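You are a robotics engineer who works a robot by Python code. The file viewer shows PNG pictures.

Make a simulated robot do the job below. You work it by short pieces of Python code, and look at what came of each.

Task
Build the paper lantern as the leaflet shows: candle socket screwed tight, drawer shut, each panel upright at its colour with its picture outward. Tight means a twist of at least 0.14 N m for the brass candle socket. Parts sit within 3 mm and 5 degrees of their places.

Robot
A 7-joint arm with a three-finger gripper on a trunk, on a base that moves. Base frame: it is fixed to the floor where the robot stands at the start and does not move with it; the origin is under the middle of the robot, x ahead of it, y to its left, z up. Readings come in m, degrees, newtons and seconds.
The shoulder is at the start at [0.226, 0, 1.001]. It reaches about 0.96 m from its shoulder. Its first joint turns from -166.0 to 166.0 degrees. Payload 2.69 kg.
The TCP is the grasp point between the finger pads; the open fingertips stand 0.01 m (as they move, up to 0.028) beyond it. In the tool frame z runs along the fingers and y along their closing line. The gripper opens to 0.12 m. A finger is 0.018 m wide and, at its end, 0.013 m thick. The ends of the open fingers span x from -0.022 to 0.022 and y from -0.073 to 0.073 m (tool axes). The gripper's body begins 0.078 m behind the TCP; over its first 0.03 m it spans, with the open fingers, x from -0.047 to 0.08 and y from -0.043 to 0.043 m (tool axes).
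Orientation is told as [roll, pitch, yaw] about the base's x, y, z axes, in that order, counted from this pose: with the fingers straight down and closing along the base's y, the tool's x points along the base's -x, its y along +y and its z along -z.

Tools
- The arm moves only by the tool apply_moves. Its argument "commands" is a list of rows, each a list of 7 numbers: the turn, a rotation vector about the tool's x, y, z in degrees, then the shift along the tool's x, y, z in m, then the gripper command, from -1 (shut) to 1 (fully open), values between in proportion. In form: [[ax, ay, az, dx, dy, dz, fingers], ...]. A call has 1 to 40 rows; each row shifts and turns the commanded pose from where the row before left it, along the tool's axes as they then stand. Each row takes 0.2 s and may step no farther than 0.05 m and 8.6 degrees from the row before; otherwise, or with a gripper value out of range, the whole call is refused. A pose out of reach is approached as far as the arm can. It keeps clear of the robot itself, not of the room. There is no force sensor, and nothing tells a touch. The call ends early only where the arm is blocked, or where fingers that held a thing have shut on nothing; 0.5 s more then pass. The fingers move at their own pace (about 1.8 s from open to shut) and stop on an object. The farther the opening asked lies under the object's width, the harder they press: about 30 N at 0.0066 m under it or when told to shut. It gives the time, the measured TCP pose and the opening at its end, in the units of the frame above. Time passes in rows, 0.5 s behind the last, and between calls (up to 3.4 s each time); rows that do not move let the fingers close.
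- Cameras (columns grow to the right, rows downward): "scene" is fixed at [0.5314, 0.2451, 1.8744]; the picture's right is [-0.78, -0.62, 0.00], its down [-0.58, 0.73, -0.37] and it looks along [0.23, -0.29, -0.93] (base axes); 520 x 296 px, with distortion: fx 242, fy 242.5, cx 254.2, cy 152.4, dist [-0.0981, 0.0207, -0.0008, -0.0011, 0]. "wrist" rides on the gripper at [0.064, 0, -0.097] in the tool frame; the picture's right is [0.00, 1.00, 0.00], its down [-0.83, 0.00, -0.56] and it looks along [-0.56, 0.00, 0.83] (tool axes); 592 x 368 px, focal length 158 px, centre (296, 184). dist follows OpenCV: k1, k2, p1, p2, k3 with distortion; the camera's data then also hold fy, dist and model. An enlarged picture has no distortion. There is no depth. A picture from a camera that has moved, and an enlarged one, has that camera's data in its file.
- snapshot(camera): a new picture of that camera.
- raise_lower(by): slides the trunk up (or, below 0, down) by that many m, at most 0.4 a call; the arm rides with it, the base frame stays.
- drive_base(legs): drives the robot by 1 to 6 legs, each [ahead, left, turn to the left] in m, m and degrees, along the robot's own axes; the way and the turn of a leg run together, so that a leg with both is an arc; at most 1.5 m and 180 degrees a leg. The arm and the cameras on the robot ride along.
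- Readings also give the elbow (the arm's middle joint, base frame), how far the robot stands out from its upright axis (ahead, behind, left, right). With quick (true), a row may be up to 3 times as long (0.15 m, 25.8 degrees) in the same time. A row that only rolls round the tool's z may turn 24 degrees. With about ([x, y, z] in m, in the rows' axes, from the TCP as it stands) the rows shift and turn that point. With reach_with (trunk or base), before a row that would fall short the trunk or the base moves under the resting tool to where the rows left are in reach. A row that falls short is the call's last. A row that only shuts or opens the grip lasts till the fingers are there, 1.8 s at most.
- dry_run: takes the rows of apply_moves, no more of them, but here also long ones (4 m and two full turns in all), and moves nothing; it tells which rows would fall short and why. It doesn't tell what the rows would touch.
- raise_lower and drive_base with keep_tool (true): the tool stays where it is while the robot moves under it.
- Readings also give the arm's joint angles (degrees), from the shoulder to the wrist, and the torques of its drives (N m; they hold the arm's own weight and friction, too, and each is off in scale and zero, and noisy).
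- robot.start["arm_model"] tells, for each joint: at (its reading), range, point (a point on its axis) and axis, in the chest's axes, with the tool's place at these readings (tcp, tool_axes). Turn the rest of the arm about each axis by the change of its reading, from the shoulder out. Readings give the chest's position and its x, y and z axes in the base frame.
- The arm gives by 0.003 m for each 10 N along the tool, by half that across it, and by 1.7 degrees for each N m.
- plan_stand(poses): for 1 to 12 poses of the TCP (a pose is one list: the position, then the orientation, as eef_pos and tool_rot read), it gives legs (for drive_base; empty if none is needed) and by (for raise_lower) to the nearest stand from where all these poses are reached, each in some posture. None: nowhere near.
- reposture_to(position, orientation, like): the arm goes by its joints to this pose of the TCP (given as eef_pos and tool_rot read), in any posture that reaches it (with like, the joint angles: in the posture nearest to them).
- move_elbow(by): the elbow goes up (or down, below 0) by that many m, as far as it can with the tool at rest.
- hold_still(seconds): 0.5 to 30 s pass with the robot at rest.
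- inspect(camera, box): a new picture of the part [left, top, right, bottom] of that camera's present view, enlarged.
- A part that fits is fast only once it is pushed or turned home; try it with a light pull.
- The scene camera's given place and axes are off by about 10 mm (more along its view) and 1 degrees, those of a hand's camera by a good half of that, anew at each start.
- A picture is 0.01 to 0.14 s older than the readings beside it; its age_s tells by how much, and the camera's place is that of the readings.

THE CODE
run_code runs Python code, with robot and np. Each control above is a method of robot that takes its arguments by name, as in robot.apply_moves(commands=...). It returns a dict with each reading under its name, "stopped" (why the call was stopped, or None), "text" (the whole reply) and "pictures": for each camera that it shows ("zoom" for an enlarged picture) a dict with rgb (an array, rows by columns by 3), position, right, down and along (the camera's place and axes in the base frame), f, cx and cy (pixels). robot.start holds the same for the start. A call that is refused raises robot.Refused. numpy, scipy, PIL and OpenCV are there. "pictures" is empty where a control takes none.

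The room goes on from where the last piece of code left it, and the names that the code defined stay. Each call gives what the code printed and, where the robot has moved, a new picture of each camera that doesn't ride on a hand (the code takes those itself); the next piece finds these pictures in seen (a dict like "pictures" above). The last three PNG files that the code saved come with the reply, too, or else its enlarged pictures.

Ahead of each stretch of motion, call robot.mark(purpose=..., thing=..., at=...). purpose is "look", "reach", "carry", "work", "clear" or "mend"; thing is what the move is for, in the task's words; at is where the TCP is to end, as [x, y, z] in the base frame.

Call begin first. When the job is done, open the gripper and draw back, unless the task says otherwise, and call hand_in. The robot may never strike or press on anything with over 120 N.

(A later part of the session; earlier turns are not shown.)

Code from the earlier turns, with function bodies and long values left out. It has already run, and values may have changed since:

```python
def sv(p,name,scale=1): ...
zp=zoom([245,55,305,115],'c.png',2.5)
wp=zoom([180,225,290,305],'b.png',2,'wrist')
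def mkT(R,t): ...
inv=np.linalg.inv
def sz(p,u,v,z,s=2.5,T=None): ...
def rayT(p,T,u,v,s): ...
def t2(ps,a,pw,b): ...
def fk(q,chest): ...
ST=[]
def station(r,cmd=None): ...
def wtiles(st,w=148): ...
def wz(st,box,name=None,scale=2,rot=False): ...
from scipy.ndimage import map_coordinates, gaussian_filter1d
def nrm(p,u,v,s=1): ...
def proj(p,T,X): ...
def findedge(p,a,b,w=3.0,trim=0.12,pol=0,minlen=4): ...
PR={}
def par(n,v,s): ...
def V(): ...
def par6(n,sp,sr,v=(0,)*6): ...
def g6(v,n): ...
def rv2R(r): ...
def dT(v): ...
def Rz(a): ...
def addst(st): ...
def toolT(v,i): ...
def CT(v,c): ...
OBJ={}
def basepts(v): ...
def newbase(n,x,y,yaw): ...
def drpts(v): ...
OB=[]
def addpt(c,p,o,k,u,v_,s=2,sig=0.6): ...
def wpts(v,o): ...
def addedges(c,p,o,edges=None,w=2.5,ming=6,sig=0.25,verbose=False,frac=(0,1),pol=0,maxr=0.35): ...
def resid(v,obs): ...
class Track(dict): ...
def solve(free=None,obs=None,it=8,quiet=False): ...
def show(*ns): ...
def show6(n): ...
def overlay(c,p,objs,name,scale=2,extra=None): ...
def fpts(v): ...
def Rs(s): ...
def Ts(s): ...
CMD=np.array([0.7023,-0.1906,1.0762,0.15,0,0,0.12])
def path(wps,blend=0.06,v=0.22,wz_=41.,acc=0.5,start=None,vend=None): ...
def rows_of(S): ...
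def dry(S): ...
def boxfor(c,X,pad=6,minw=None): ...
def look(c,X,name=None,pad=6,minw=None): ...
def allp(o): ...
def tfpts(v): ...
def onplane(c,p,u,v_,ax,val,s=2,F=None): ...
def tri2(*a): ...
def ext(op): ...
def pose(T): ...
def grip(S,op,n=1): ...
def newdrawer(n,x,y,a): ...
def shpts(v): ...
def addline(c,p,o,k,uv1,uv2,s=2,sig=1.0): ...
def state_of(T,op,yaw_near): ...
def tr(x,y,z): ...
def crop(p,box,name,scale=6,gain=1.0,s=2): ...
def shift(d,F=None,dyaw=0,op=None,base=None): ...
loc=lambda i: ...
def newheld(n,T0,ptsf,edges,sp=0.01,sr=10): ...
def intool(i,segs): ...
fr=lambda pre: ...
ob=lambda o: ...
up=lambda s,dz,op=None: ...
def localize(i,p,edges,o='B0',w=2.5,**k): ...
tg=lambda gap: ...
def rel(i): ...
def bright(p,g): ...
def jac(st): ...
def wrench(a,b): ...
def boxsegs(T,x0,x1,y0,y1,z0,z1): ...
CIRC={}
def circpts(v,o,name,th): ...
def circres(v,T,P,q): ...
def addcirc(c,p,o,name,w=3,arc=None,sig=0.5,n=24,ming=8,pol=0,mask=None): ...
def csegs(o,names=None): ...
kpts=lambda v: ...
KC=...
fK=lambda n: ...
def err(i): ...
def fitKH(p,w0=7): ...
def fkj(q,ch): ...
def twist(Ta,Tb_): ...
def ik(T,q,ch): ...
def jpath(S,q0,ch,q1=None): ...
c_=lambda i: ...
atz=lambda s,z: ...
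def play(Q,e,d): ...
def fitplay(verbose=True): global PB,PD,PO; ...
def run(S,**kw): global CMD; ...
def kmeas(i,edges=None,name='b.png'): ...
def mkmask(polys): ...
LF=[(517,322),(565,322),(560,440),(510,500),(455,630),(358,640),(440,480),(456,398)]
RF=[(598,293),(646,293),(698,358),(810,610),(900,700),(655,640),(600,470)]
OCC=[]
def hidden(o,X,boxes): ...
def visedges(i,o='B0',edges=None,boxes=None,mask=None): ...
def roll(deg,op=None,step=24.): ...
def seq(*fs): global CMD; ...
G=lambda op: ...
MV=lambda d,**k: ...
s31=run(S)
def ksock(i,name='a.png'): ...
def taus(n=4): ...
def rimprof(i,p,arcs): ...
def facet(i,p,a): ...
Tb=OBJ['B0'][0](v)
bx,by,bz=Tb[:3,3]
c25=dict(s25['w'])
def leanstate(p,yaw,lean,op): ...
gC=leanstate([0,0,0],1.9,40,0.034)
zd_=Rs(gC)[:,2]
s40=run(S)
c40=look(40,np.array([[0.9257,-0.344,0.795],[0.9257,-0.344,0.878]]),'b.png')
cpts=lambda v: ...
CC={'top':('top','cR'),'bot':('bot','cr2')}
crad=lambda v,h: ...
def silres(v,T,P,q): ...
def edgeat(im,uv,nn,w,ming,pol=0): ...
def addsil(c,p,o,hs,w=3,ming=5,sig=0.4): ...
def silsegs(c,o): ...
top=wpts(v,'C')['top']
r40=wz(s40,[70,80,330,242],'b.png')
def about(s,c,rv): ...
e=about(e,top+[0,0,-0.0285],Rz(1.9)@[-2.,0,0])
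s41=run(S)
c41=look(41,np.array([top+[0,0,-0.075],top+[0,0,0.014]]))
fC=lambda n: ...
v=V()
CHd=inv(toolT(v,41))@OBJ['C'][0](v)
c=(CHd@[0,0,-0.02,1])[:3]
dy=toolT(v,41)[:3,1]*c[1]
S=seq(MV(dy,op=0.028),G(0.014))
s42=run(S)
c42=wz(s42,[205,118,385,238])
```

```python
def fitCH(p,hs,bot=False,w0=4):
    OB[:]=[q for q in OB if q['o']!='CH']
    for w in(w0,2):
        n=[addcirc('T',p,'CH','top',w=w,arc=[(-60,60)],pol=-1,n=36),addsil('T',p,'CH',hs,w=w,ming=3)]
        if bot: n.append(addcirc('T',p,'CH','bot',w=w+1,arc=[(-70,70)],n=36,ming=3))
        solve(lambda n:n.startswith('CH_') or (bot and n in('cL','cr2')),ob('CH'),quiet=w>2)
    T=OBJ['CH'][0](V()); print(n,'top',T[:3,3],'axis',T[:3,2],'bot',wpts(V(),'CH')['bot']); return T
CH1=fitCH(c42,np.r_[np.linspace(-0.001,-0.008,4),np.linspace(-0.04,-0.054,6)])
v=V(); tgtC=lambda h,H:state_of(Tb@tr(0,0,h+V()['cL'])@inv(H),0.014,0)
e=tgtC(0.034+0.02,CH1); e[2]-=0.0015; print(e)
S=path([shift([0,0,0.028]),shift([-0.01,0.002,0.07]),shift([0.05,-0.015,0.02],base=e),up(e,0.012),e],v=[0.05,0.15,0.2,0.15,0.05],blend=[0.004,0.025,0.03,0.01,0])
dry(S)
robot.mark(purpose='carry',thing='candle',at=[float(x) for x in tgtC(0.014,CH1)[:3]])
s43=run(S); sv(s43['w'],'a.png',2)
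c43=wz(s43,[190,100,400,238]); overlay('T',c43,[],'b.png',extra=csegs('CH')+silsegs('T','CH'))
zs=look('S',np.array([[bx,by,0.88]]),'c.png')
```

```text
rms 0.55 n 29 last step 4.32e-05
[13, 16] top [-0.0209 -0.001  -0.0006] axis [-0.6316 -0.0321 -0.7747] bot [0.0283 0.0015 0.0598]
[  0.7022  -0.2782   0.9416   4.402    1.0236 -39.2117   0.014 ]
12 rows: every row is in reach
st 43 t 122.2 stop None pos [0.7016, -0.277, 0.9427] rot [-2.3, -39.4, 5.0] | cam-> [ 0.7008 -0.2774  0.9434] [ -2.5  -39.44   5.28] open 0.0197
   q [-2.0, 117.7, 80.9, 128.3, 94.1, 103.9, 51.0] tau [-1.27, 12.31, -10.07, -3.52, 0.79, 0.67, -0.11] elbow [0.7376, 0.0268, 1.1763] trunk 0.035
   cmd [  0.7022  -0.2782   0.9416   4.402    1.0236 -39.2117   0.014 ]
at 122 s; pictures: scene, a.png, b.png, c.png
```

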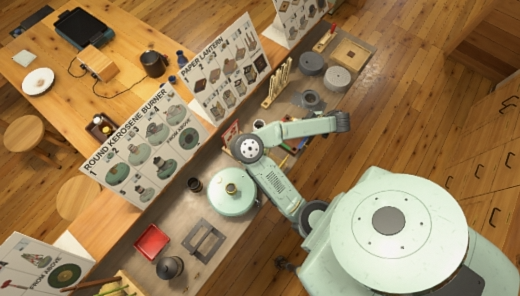

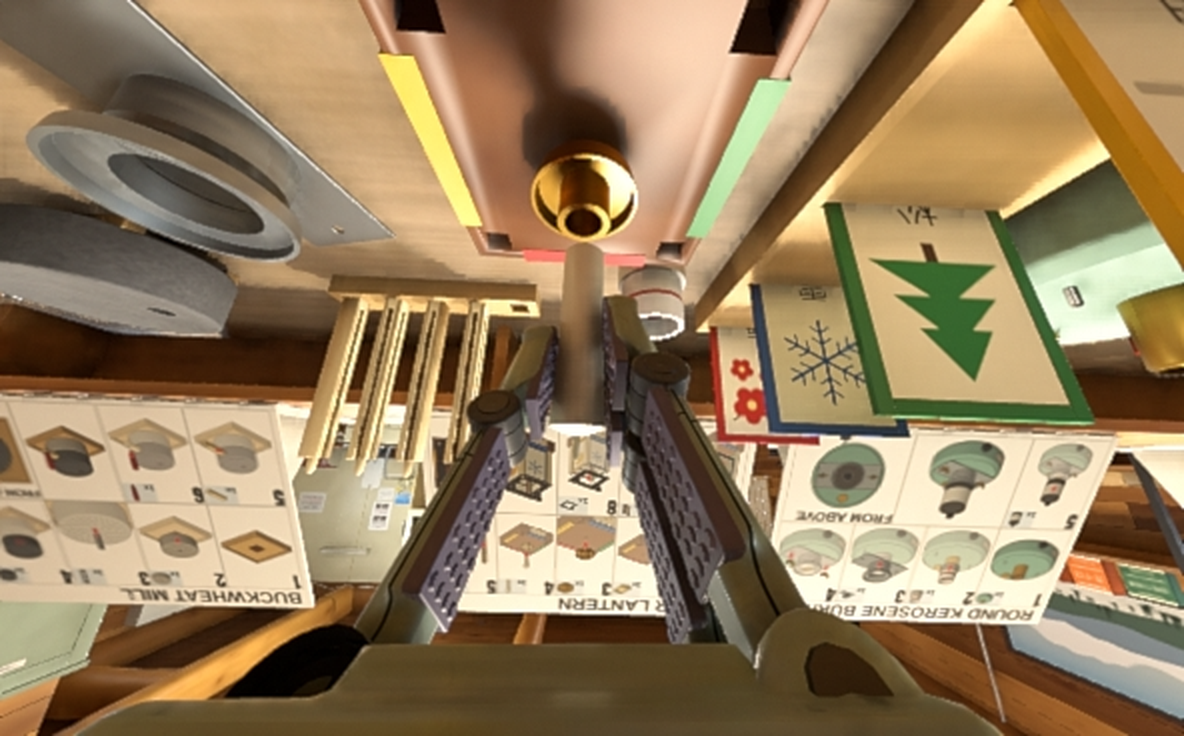

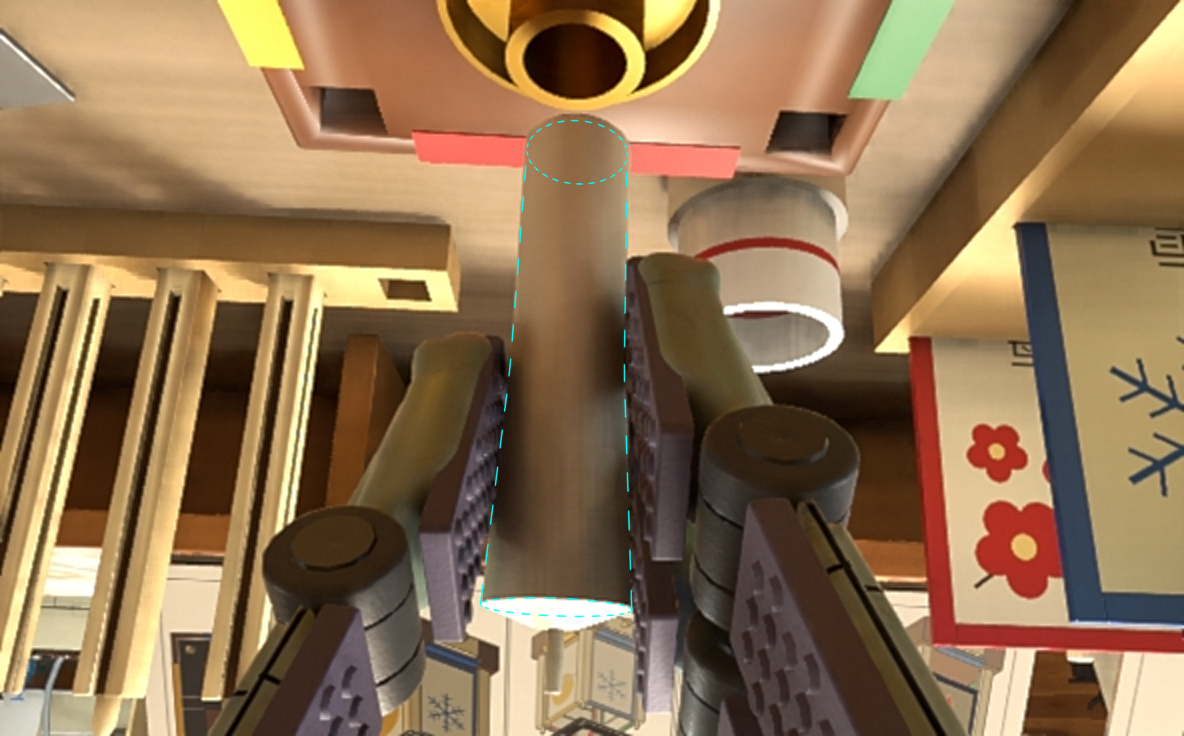

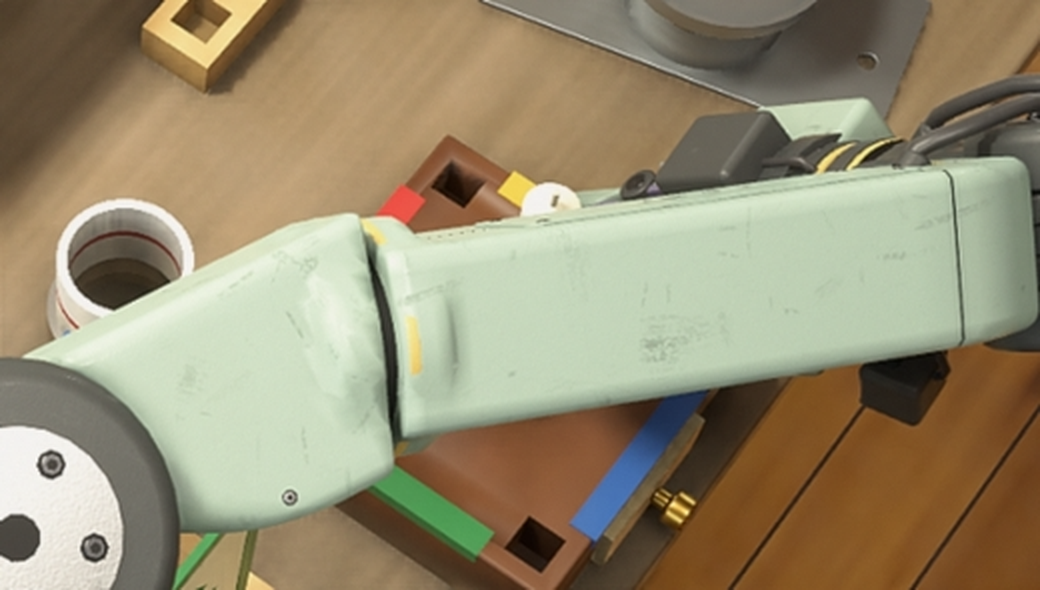

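```python
for n,val,s in [('Rx',.9254,.003),('Ry',-.344,.003),('Ra',1.9,1),('Rz',.8009,.002),('Rp',.046,.001),('Rh',.0098,.001),('Rhc',.0105,.001),('Rw',.019,.002),('Re',.019,.002)]: par(n,val,s)
def rpts(v):
    P={}
    for k in range(5):
        h=v['Rh'] if k else v['Rhc']
        for j,(a,b) in enumerate(((-1,-1),(1,-1),(1,1),(-1,1))): P[f'h{k}{j}']=np.array([a*h,-k*v['Rp']+b*h,0])
    for j,(a,y) in enumerate(((-1,-4*v['Rp']-v['Re']),(1,-4*v['Rp']-v['Re']),(1,v['Re']),(-1,v['Re']))): P[f'o{j}']=np.array([a*v['Rw'],y,0])
    return P
RE=[(f'o{j}',f'o{(j+1)%4}') for j in range(4)]+[(f'h{k}{j}',f'h{k}{(j+1)%4}') for k in range(5) for j in range(4)]
OBJ['R']=(lambda v:mkT(Rz(v['Ra']),[v['Rx'],v['Ry'],v['Rz']]),rpts,RE)
for k,uv in {'o0':(60,125),'o3':(1098,129),'o2':(1086,231),'h40':(152,153),'h30':(358,153),'h20':(558,154),'h10':(762,154),'h03':(1051,157),'h42':(322,210),'h32':(504,210),'h22':(686,210),'h12':(868,210)}.items(): addpt(40,r40,'R',k,*uv,2,0.5)
for k,uv in {'o2':(737,191),'h10':(116,46),'h12':(320,153),'h03':(673,48)}.items(): addpt(40,c40,'R',k,*uv,2,0.6)
for k,uv in {'o3':(763,57),'h10':(162,71),'h12':(358,154),'h22':(45,143),'h03':(675,90)}.items(): addpt(41,c41,'R',k,*uv,2,0.6)
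for k,uv in {'o3':(731,94),'h10':(154,111),'h12':(341,190),'h22':(40,179)}.items(): addpt(42,c42,'R',k,*uv,2,0.6)
for k,uv in {'o3':(914,101),'o0':(338,113),'o2':(924,162)}.items(): addpt(0,wp,'R',k,*uv,2,0.7)
for k,uv in {'o3':(541,657),'o2':(474,615),'o0':(829,323)}.items(): addpt('S',zp,'R',k,*uv,2.5,0.8)
for k,uv in {'o3':(917,210),'o2':(1002,175)}.items(): addpt(25,c25,'R',k,*uv,2,0.7)
for k,uv in {'o2':(458,312),'o3':(447,272)}.items(): addpt(43,c43,'R',k,*uv,2,0.7)
MASK=mkmask([LF,RF,[(558,238),(608,238),(608,460),(545,460)]])
OCC[:]=[(Tb,(-.027,-.027,0.008),(.027,.027,.023)),(Tb,(-.013,-.013,0),(.013,.013,.035))]
b43=wz(s43,[170,0,420,155]); localize(43,b43,visedges(43),w=4)
OBJ['KB']=(lambda v:OBJ['B0'][0](v)@tr(0,0,v['KBz']),kpts,[]); CIRC['KB']=KC; par('KBz',0.0002,0.0003)
k43=wz(s43,[242,85,341,146])
print([addcirc(43,k43,'KB',n,w=3,arc=a,pol=pl,n=36) for n,a,pl in(('cupi',None,1),('cupo',[(-60,60)],-1),('rimo',[(100,260)],-1))])
solve(); show('Rx','Ry','Ra','Rz','Rp','Rh','Rhc','Rw','Re','zt','KBz','cR','cr','kci'); show6('X'); show6('C_')
v=V(); Tb=OBJ['B0'][0](v); bx,by,bz=Tb[:3,3]
H0=inv(toolT(v,42))@OBJ['C'][0](v); print('prior',H0[:3,3],H0[:3,2])
newheld('CH',H0,cpts,[],[0.0002,0.002,0.0003],[2,0.25,1e-3]); PR['cL'][0]=0.08
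c43b=wz(s43,[205,112,385,224]); CH1=fitCH(c43b,np.r_[np.linspace(-0.001,-0.008,4),np.linspace(-0.045,-0.077,12)],bot=True); show('cL','cr2')
overlay('T',c43b,[],'a.png',extra=csegs('CH')+silsegs('T','CH')+intool(43,csegs('KB',['cupi','cupo'])))
overlay('T',k43,[],'b.png',extra=csegs('CH')+silsegs('T','CH')+intool(43,csegs('KB',['cupi','cupo'])))
def toworld(i,segs): T=toolT(V(),i); return [((T@np.r_[a,1])[:3],(T@np.r_[b,1])[:3]) for a,b in segs]
v=V(); P=wpts(v,'CH'); overlay('S',zs,['B0'],'c.png',scale=3,extra=toworld(43,csegs('CH',['top'])+[(P['top'],P['wick'])]))
def crel(i): 
    v=V(); M=inv(Tb)@toolT(v,i)@OBJ['CH'][0](v); b=(M@[0,0,-v['cL'],1])[:3]; print('candle foot rel base',b,'axis',M[:3,2],'err',err(i)); return b
crel(43)
```

```text
rms 1.19 n 56 last step 0.00949
edges 26 tool (array([ 0.7012, -0.2772,  0.9428]), array([ -2.31, -39.42,   5.04]))
[36, 12, 14]
rms 0.78 n 1824 last step 0.0231
Rx=0.9252(0.0004)  Ry=-0.3440(0.0002)  Ra=1.9192(0.0989)  Rz=0.8016(0.0004)  Rp=0.0459(0.0001)  Rh=0.0099(0.0000)  Rhc=0.0099(0.0001)  Rw=0.0181(0.0001)  Re=0.0200(0.0001)  zt=0.7793(0.0004)  KBz=0.0002(0.0002)  cR=0.0111(0.0000)  cr=0.0091(0.0001)  kci=0.0095(0.0000)
X [ 4.16 -5.57  3.49] [ 0.27  0.4  -0.11] sd [0.12 0.22 0.29] [0.02 0.03 0.03]
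C_ [-0.24  0.06  0.92] [-0.08 -0.1   0.  ] sd [0.36 0.18 0.38] [0.06 0.21 0.  ]
prior [-0.0198 -0.0004 -0.0021] [-0.6415 -0.0343 -0.7664]
rms 1.00 n 53 last step 0.00865
[13, 31, 9] top [-0.0199 -0.0008 -0.0019] axis [-0.641  -0.0313 -0.7669] bot [0.0318 0.0018 0.06  ]
cL=0.0807(0.0003)  cr2=0.0088(0.0001)
candle foot rel base [-0.003   0.0011  0.0511] axis [0.0077 0.0007 1.    ] err [-0.0008  0.001   0.0013 -0.1827 -0.0914 -0.2556  0.    ]
at 122 s; pictures: a.png, b.png, c.png
```

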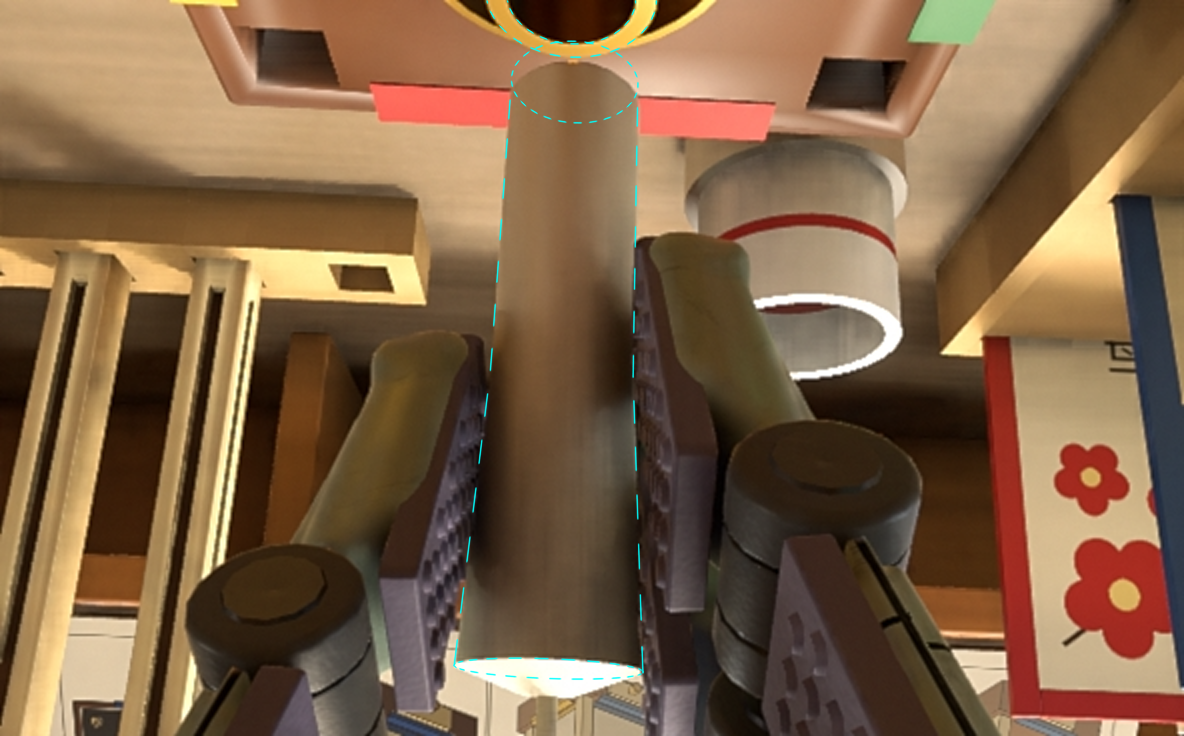

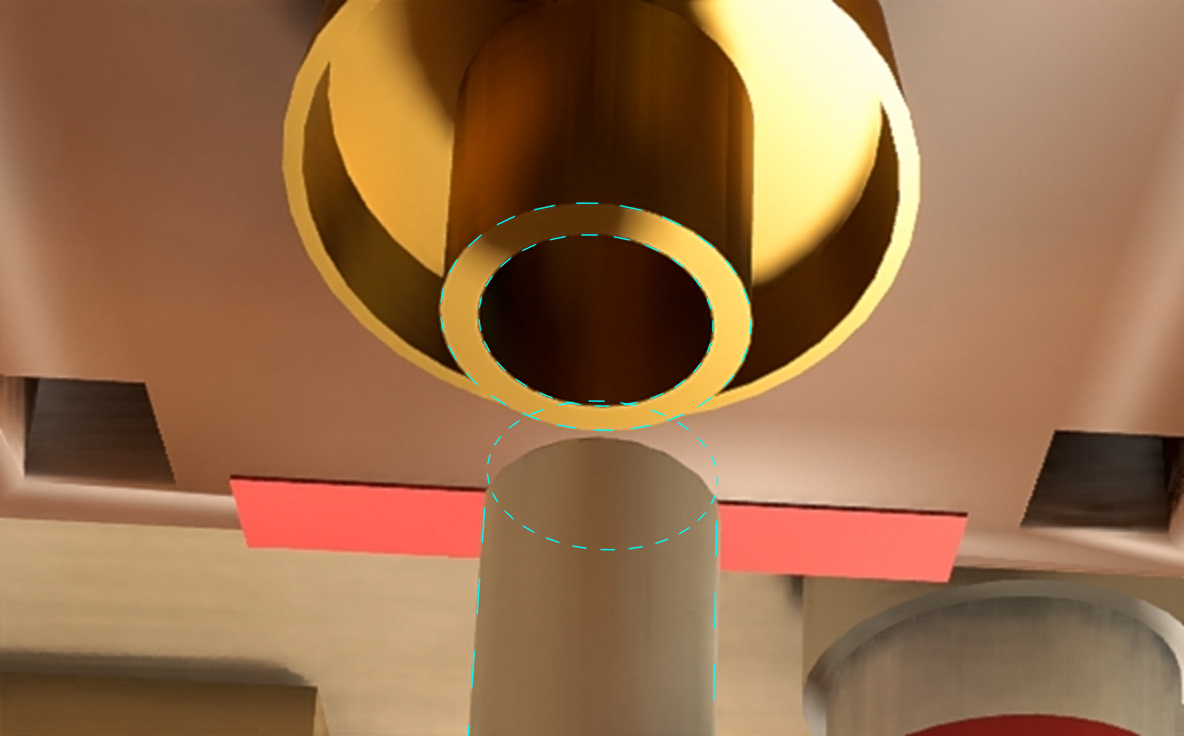

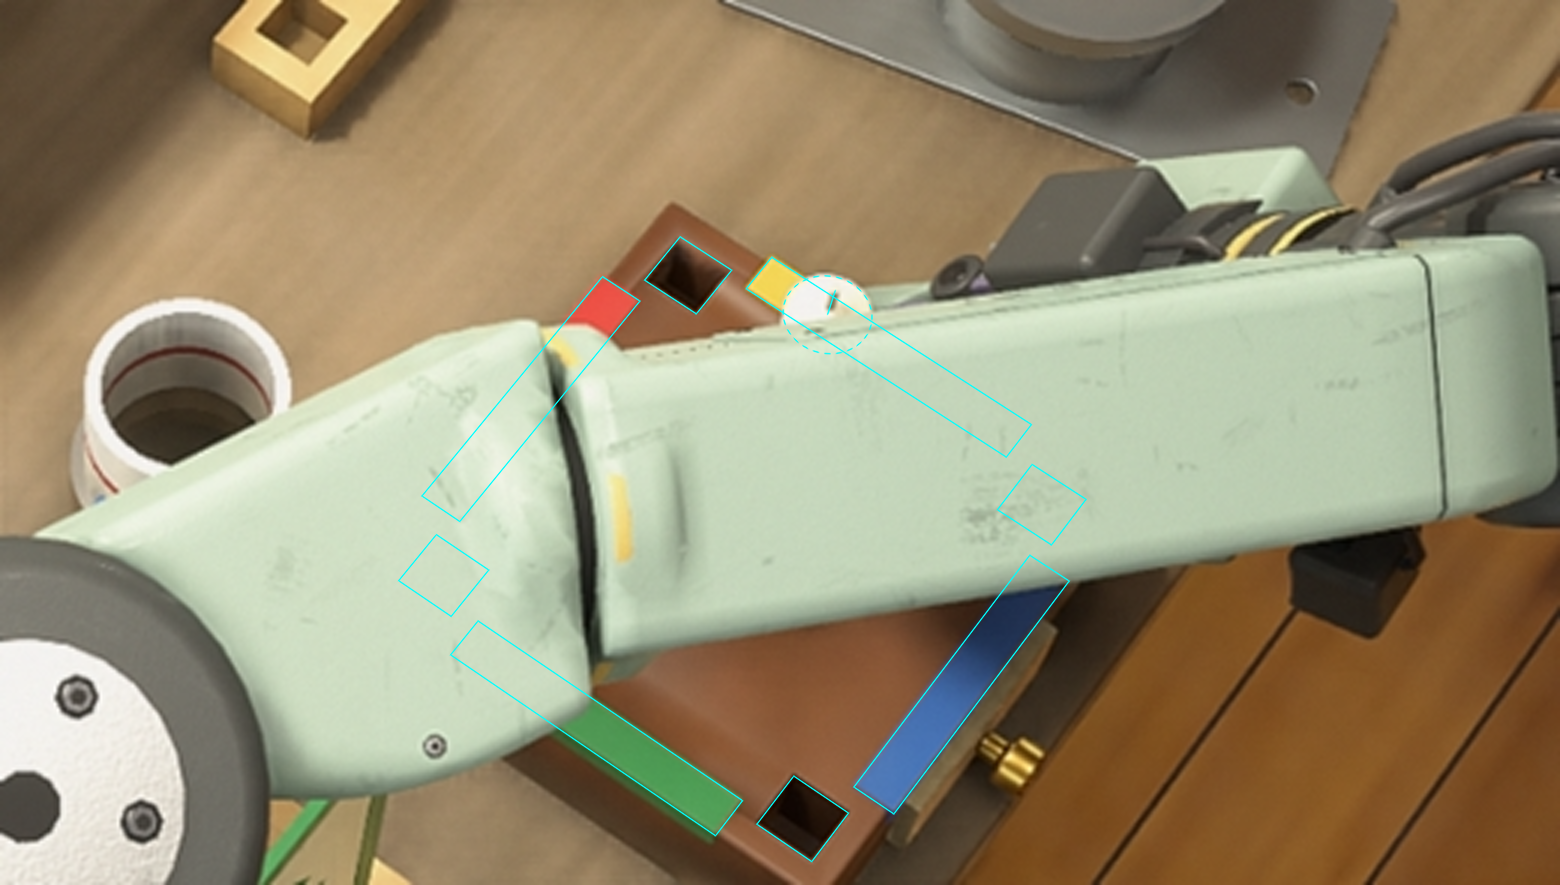

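```python
par('cL',0.078,0.0005); OB[:]=[q for q in OB if q['o']!='CH']
b=crel(43)
e=about(CMD,(Tb@np.r_[b,1])[:3],[0,-0.35,0]); e=shift([-b[0],-b[1],0.0372-b[2]],Tb,base=e)
S=path([up(e,0.007),e],v=0.03,blend=0.003)
s44=run(S)
def cmeas(i):
    p=wz(ST[i],[150,0,440,180]); localize(i,p,visedges(i),w=4); b=crel(i)
    k=wz(ST[i],[242,92,341,153]); overlay('T',k,[],'b.png',extra=silsegs('T','CH')+intool(i,csegs('KB',['cupi','rimo']))); return b
b=cmeas(44)
```

```text
candle foot rel base [-0.003   0.0011  0.0537] axis [0.0077 0.0007 1.    ] err [-0.0008  0.001   0.0013 -0.1827 -0.0914 -0.2556  0.    ]
st 44 t 123.4 stop None pos [0.7037, -0.2794, 0.9276] rot [-2.4, -39.4, 5.1] | cam-> [ 0.7029 -0.278   0.9272] [ -2.63 -39.33   5.26] open 0.0197
   q [-1.3, 116.9, 83.4, 128.9, 95.9, 102.9, 49.8] tau [-0.12, 12.66, -9.87, -4.0, 0.89, 0.76, -0.12] elbow [0.7425, 0.0205, 1.1677] trunk 0.035
   cmd [  0.7049  -0.2792   0.925    4.4053   1.0251 -39.5617   0.014 ]
rms 1.13 n 58 last step 0.0108
edges 29 tool (array([ 0.7031, -0.2789,  0.927 ]), array([ -2.4 , -39.41,   5.04]))
candle foot rel base [-0.0015 -0.0007  0.0378] axis [0.0079 0.0013 1.    ] err [-0.0018  0.0003  0.002  -0.2272 -0.159   0.1047  0.    ]
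at 123 s; pictures: scene, b.png
```

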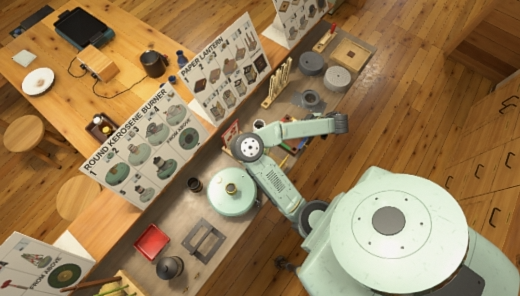

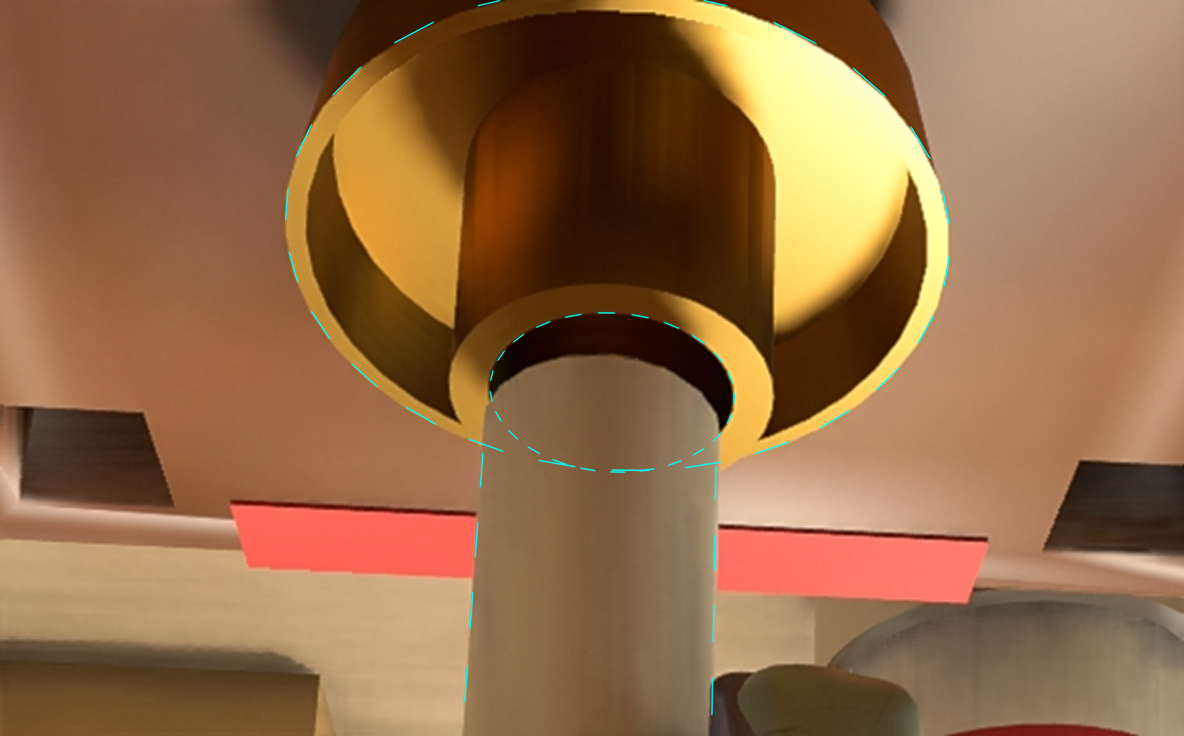

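```python
S=path([shift([-b[0],-b[1],-0.0025],Tb)],v=0.01)
s45=run(S); b=cmeas(45)
```

```text
st 45 t 124.1 stop None pos [0.7056, -0.2779, 0.9251] rot [-2.3, -39.3, 5.0] | cam-> [ 0.7056 -0.2765  0.9249] [ -2.58 -39.38   5.36] open 0.0197
   q [-1.5, 116.7, 83.6, 128.9, 96.2, 102.6, 50.0] tau [-1.2, 12.27, -10.23, -3.41, 0.81, 0.71, -0.19] elbow [0.7382, 0.0241, 1.1663] trunk 0.035
   cmd [  0.7064  -0.2784   0.9225   4.4053   1.0251 -39.5617   0.014 ]
rms 1.06 n 54 last step 0.00782
edges 27 tool (array([ 0.7052, -0.2783,  0.925 ]), array([ -2.39, -39.37,   5.05]))
candle foot rel base [ 0.0006 -0.0003  0.0358] axis [0.0086 0.0012 1.    ] err [-0.0011  0.      0.0025 -0.2058 -0.1368  0.1423  0.    ]
at 124 s; pictures: scene, b.png
```

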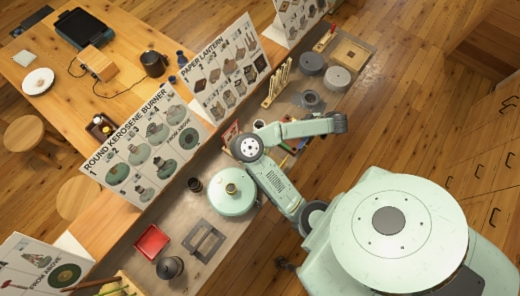

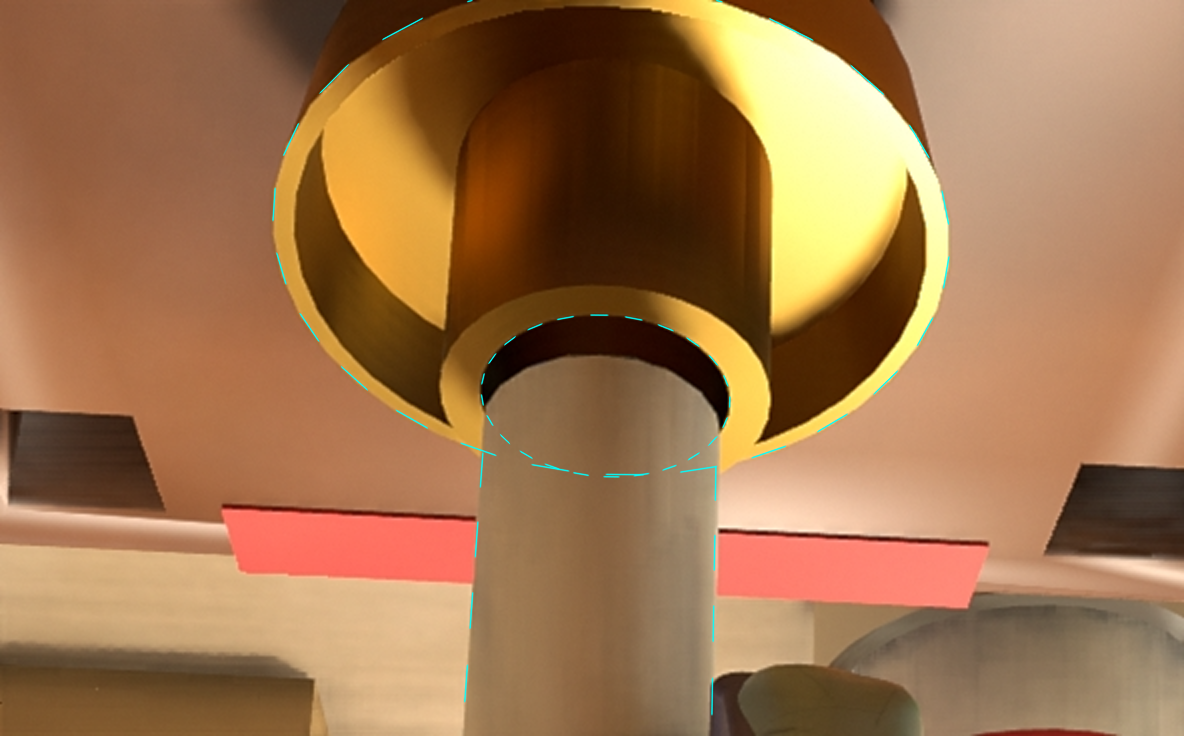

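```python
S=path([shift([-0.0005,0.0002,-0.001],Tb),shift([-0.0005,0.0002,-0.0048],Tb)],v=[0.005,0.01],blend=0.0002)
s46=run(S); b=cmeas(46); print(wrench(s46,s45))
```

```text
st 46 t 125.2 stop None pos [0.7057, -0.2765, 0.9212] rot [-2.3, -39.3, 5.0] | cam-> [ 0.7071 -0.2772  0.9207] [ -2.56 -39.3    5.33] open 0.0197
   q [-1.3, 116.5, 84.3, 129.1, 96.7, 102.4, 49.6] tau [-0.05, 13.01, -9.38, -3.48, 0.82, 0.79, -0.15] elbow [0.7411, 0.021, 1.1659] trunk 0.035
   cmd [  0.7059  -0.2782   0.9177   4.4053   1.0251 -39.5617   0.014 ]
rms 1.15 n 56 last step 0.00691
edges 28 tool (array([ 0.7055, -0.2781,  0.9204]), array([ -2.4 , -39.36,   5.05]))
candle foot rel base [ 0.0009 -0.      0.0312] axis [0.0088 0.0013 1.    ] err [-0.0003  0.0001  0.0026 -0.215  -0.1511  0.1521  0.    ]
[-1.674  -4.7417 -2.4011  0.9419 -0.7422  0.7109]
at 125 s; pictures: scene, b.png
```

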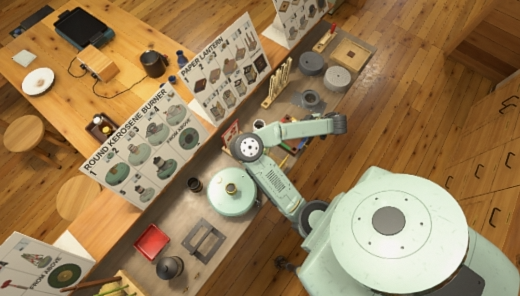

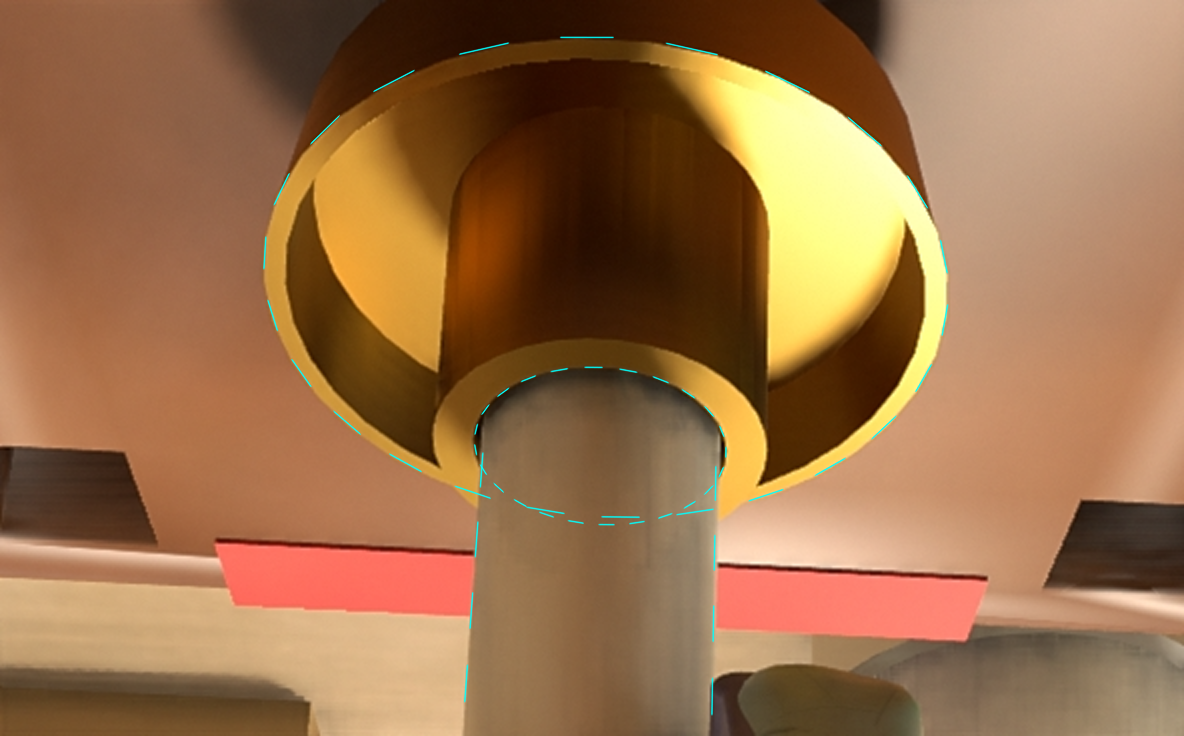

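```python
S=path([shift([-0.0006,0,-0.014],Tb),shift([-0.0007,0,-0.0212],Tb)],v=[0.025,0.012],blend=0.002)
robot.mark(purpose='work',thing='candle',at=[float(x) for x in S[-1,:3]])
s47=run(S); b=cmeas(47); print(wrench(s47,s46))
c47=wz(s47,[205,112,385,224]); overlay('T',c47,[],'a.png',extra=csegs('CH')+silsegs('T','CH'))
print('cup floor far edge z',onplane(31,s31['pics'][1],610,415,0,0,F=toolT(V(),31)@tr(-0.0094,0,0)), (inv(toolT(V(),31))@Tb)[:3,3])
```

```text
st 47 t 126.8 stop None pos [0.704, -0.2781, 0.903] rot [-2.4, -40.2, 5.0] | cam-> [ 0.704  -0.2776  0.9031] [ -2.56 -40.24   5.38] open 0.0197
   q [0.0, 115.7, 87.3, 130.2, 99.0, 101.9, 47.2] tau [-0.35, 9.24, -6.98, -1.99, -0.54, -0.76, -0.1] elbow [0.7441, 0.0143, 1.1585] trunk 0.035
   cmd [  0.7052  -0.2782   0.8965   4.4053   1.0251 -39.5617   0.014 ]
rms 1.09 n 56 last step 0.00523
edges 28 tool (array([ 0.7043, -0.2778,  0.9029]), array([ -2.42, -40.26,   5.18]))
candle foot rel base [0.0007 0.0004 0.0139] axis [-0.0069  0.0007  1.    ] err [-0.0008  0.0004  0.0064 -0.1119 -0.0152 -0.7446  0.    ]
[ 0.8071  2.114  -9.1362 -0.5972  0.8143 -0.5554]
cup floor far edge z [0.     0.0005 0.0406] [0.0001 0.0007 0.0563]
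at 127 s; pictures: scene, b.png, a.png
```

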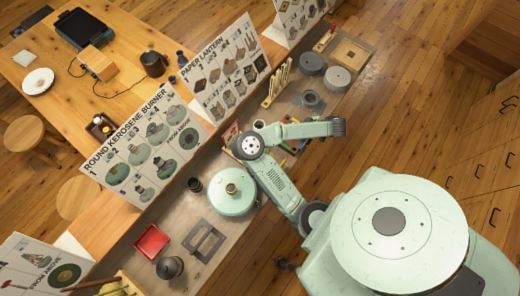

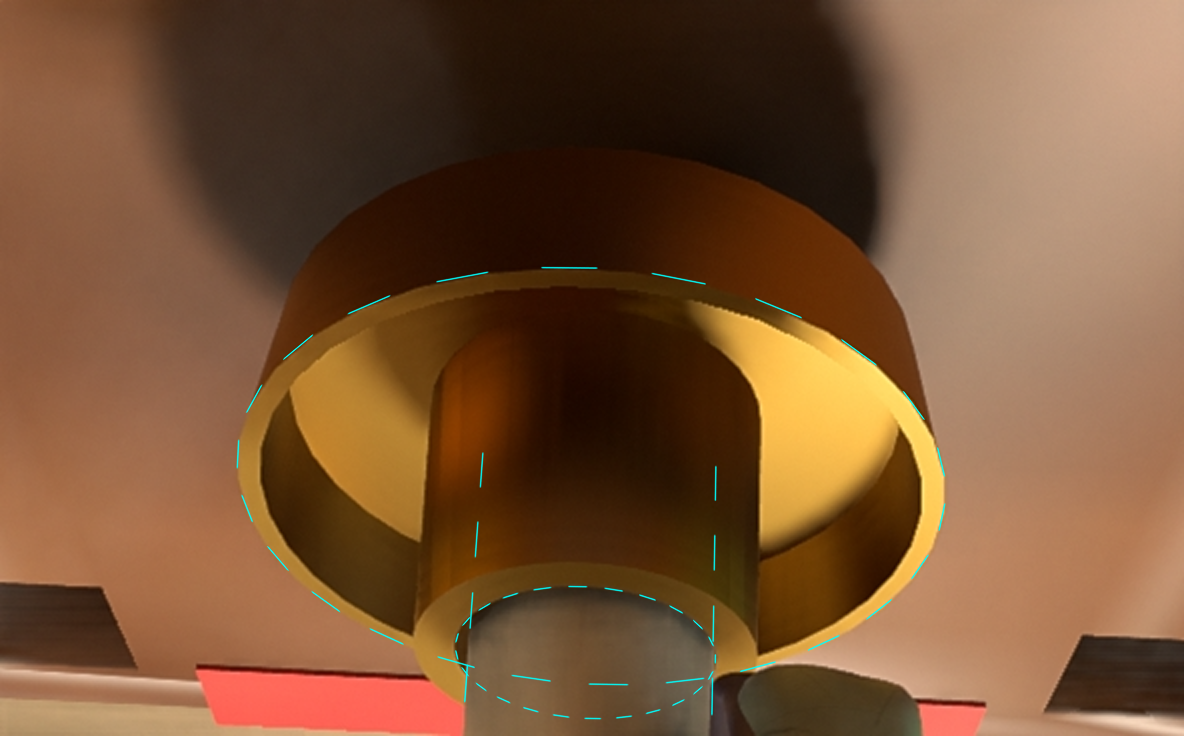

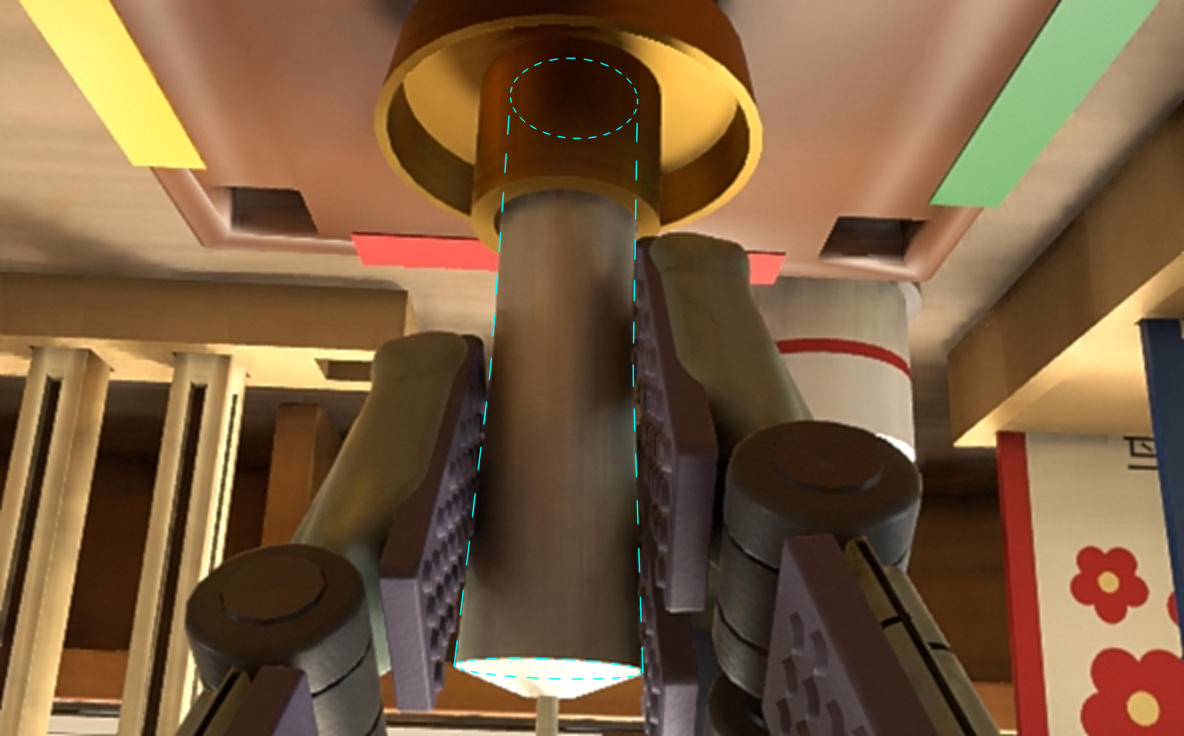

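```python
S=path([shift([0,-0.0002,0.0066],Tb)],v=0.015)
s48=run(S); b=cmeas(48); print(wrench(s48,s46))
c48=wz(s48,[205,112,385,224]); overlay('T',c48,[],'a.png',extra=csegs('CH')+silsegs('T','CH'))
```

```text
st 48 t 127.9 stop None pos [0.7049, -0.2782, 0.9055] rot [-2.4, -39.5, 5.1] | cam-> [ 0.705  -0.2767  0.9046] [ -2.63 -39.51   5.47] open 0.0197
   q [-0.6, 115.8, 86.6, 130.1, 98.3, 101.7, 47.8] tau [-1.1, 13.49, -9.96, -3.71, 0.69, 0.96, -0.04] elbow [0.743, 0.0212, 1.1571] trunk 0.035
   cmd [  0.7052  -0.2784   0.9031   4.4053   1.0251 -39.5617   0.014 ]
rms 1.15 n 60 last step 0.00493
edges 30 tool (array([ 0.7042, -0.2776,  0.9045]), array([ -2.5 , -39.51,   5.17]))
candle foot rel base [-0.0002  0.0004  0.0153] axis [0.006  0.0026 1.    ] err [-0.0009  0.0008  0.0014 -0.1341 -0.1683 -0.0077  0.    ]
[ 1.716   3.2109  3.4321 -0.3659  0.805  -0.4324]
at 128 s; pictures: scene, b.png, a.png
```

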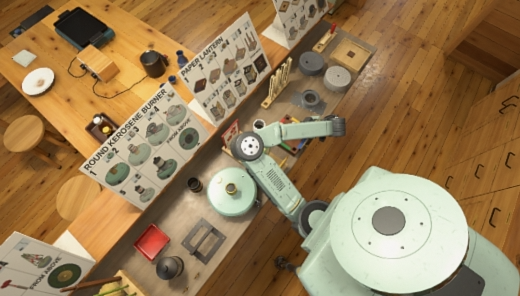

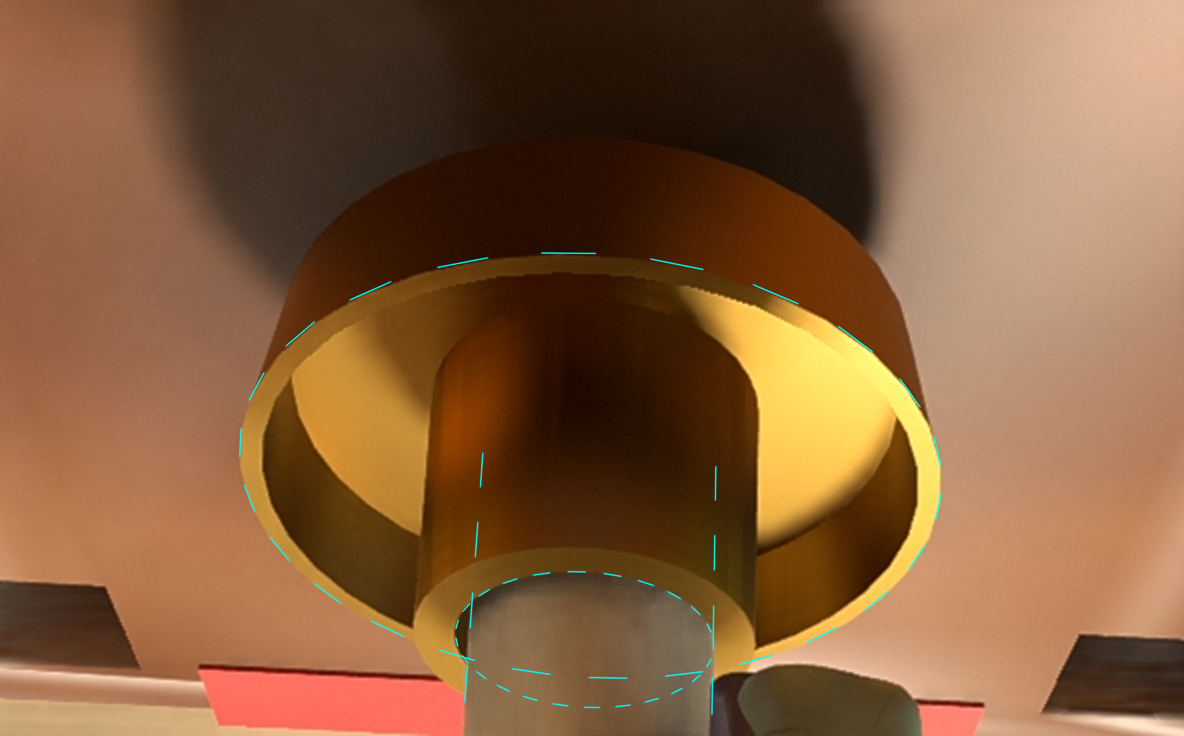

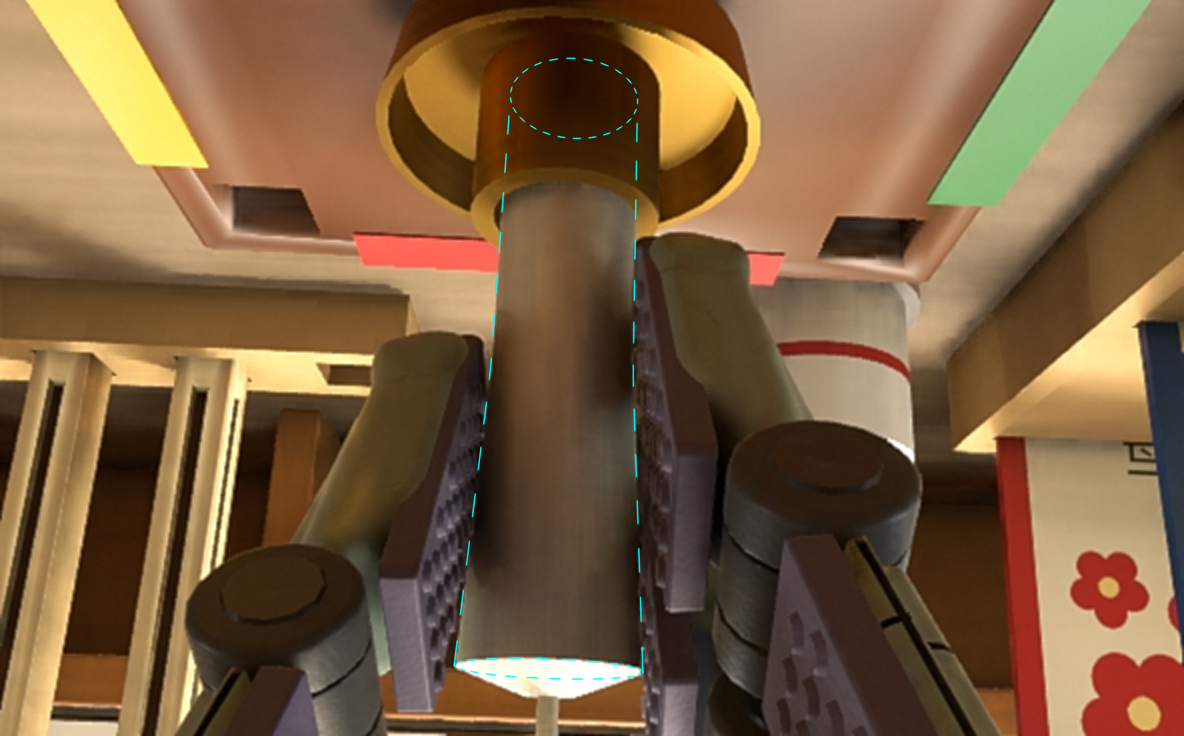

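```python
S=path([shift([0,-0.0004,-0.0098],Tb)],v=0.015)
s49=run(S); b=cmeas(49); print(wrench(s49,s46))
c49=wz(s49,[205,112,385,224]); overlay('T',c49,[],'a.png',extra=csegs('CH')+silsegs('T','CH'))
```

```text
st 49 t 128.8 stop None pos [0.7035, -0.2784, 0.9021] rot [-2.1, -40.4, 5.1] | cam-> [ 0.7038 -0.2781  0.9041] [ -2.48 -40.33   5.5 ] open 0.0197
   q [0.3, 115.8, 87.6, 130.1, 99.0, 102.0, 47.1] tau [0.66, 7.18, -4.24, -1.24, -0.88, -1.96, -0.31] elbow [0.742, 0.0153, 1.1584] trunk 0.035
   cmd [  0.7052  -0.2788   0.8933   4.4053   1.0251 -39.5617   0.014 ]
rms 1.20 n 58 last step 0.00705
edges 29 tool (array([ 0.7035, -0.278 ,  0.9028]), array([ -2.26, -40.37,   5.15]))
candle foot rel base [0.     0.0004 0.0139] axis [-0.0088 -0.0016  1.    ] err [-0.0017  0.0008  0.0095 -0.0815  0.1531 -0.8466  0.    ]
[  0.1757  -2.0994 -20.4242  -0.4508   0.027   -0.1717]
at 129 s; pictures: scene, b.png, a.png
```

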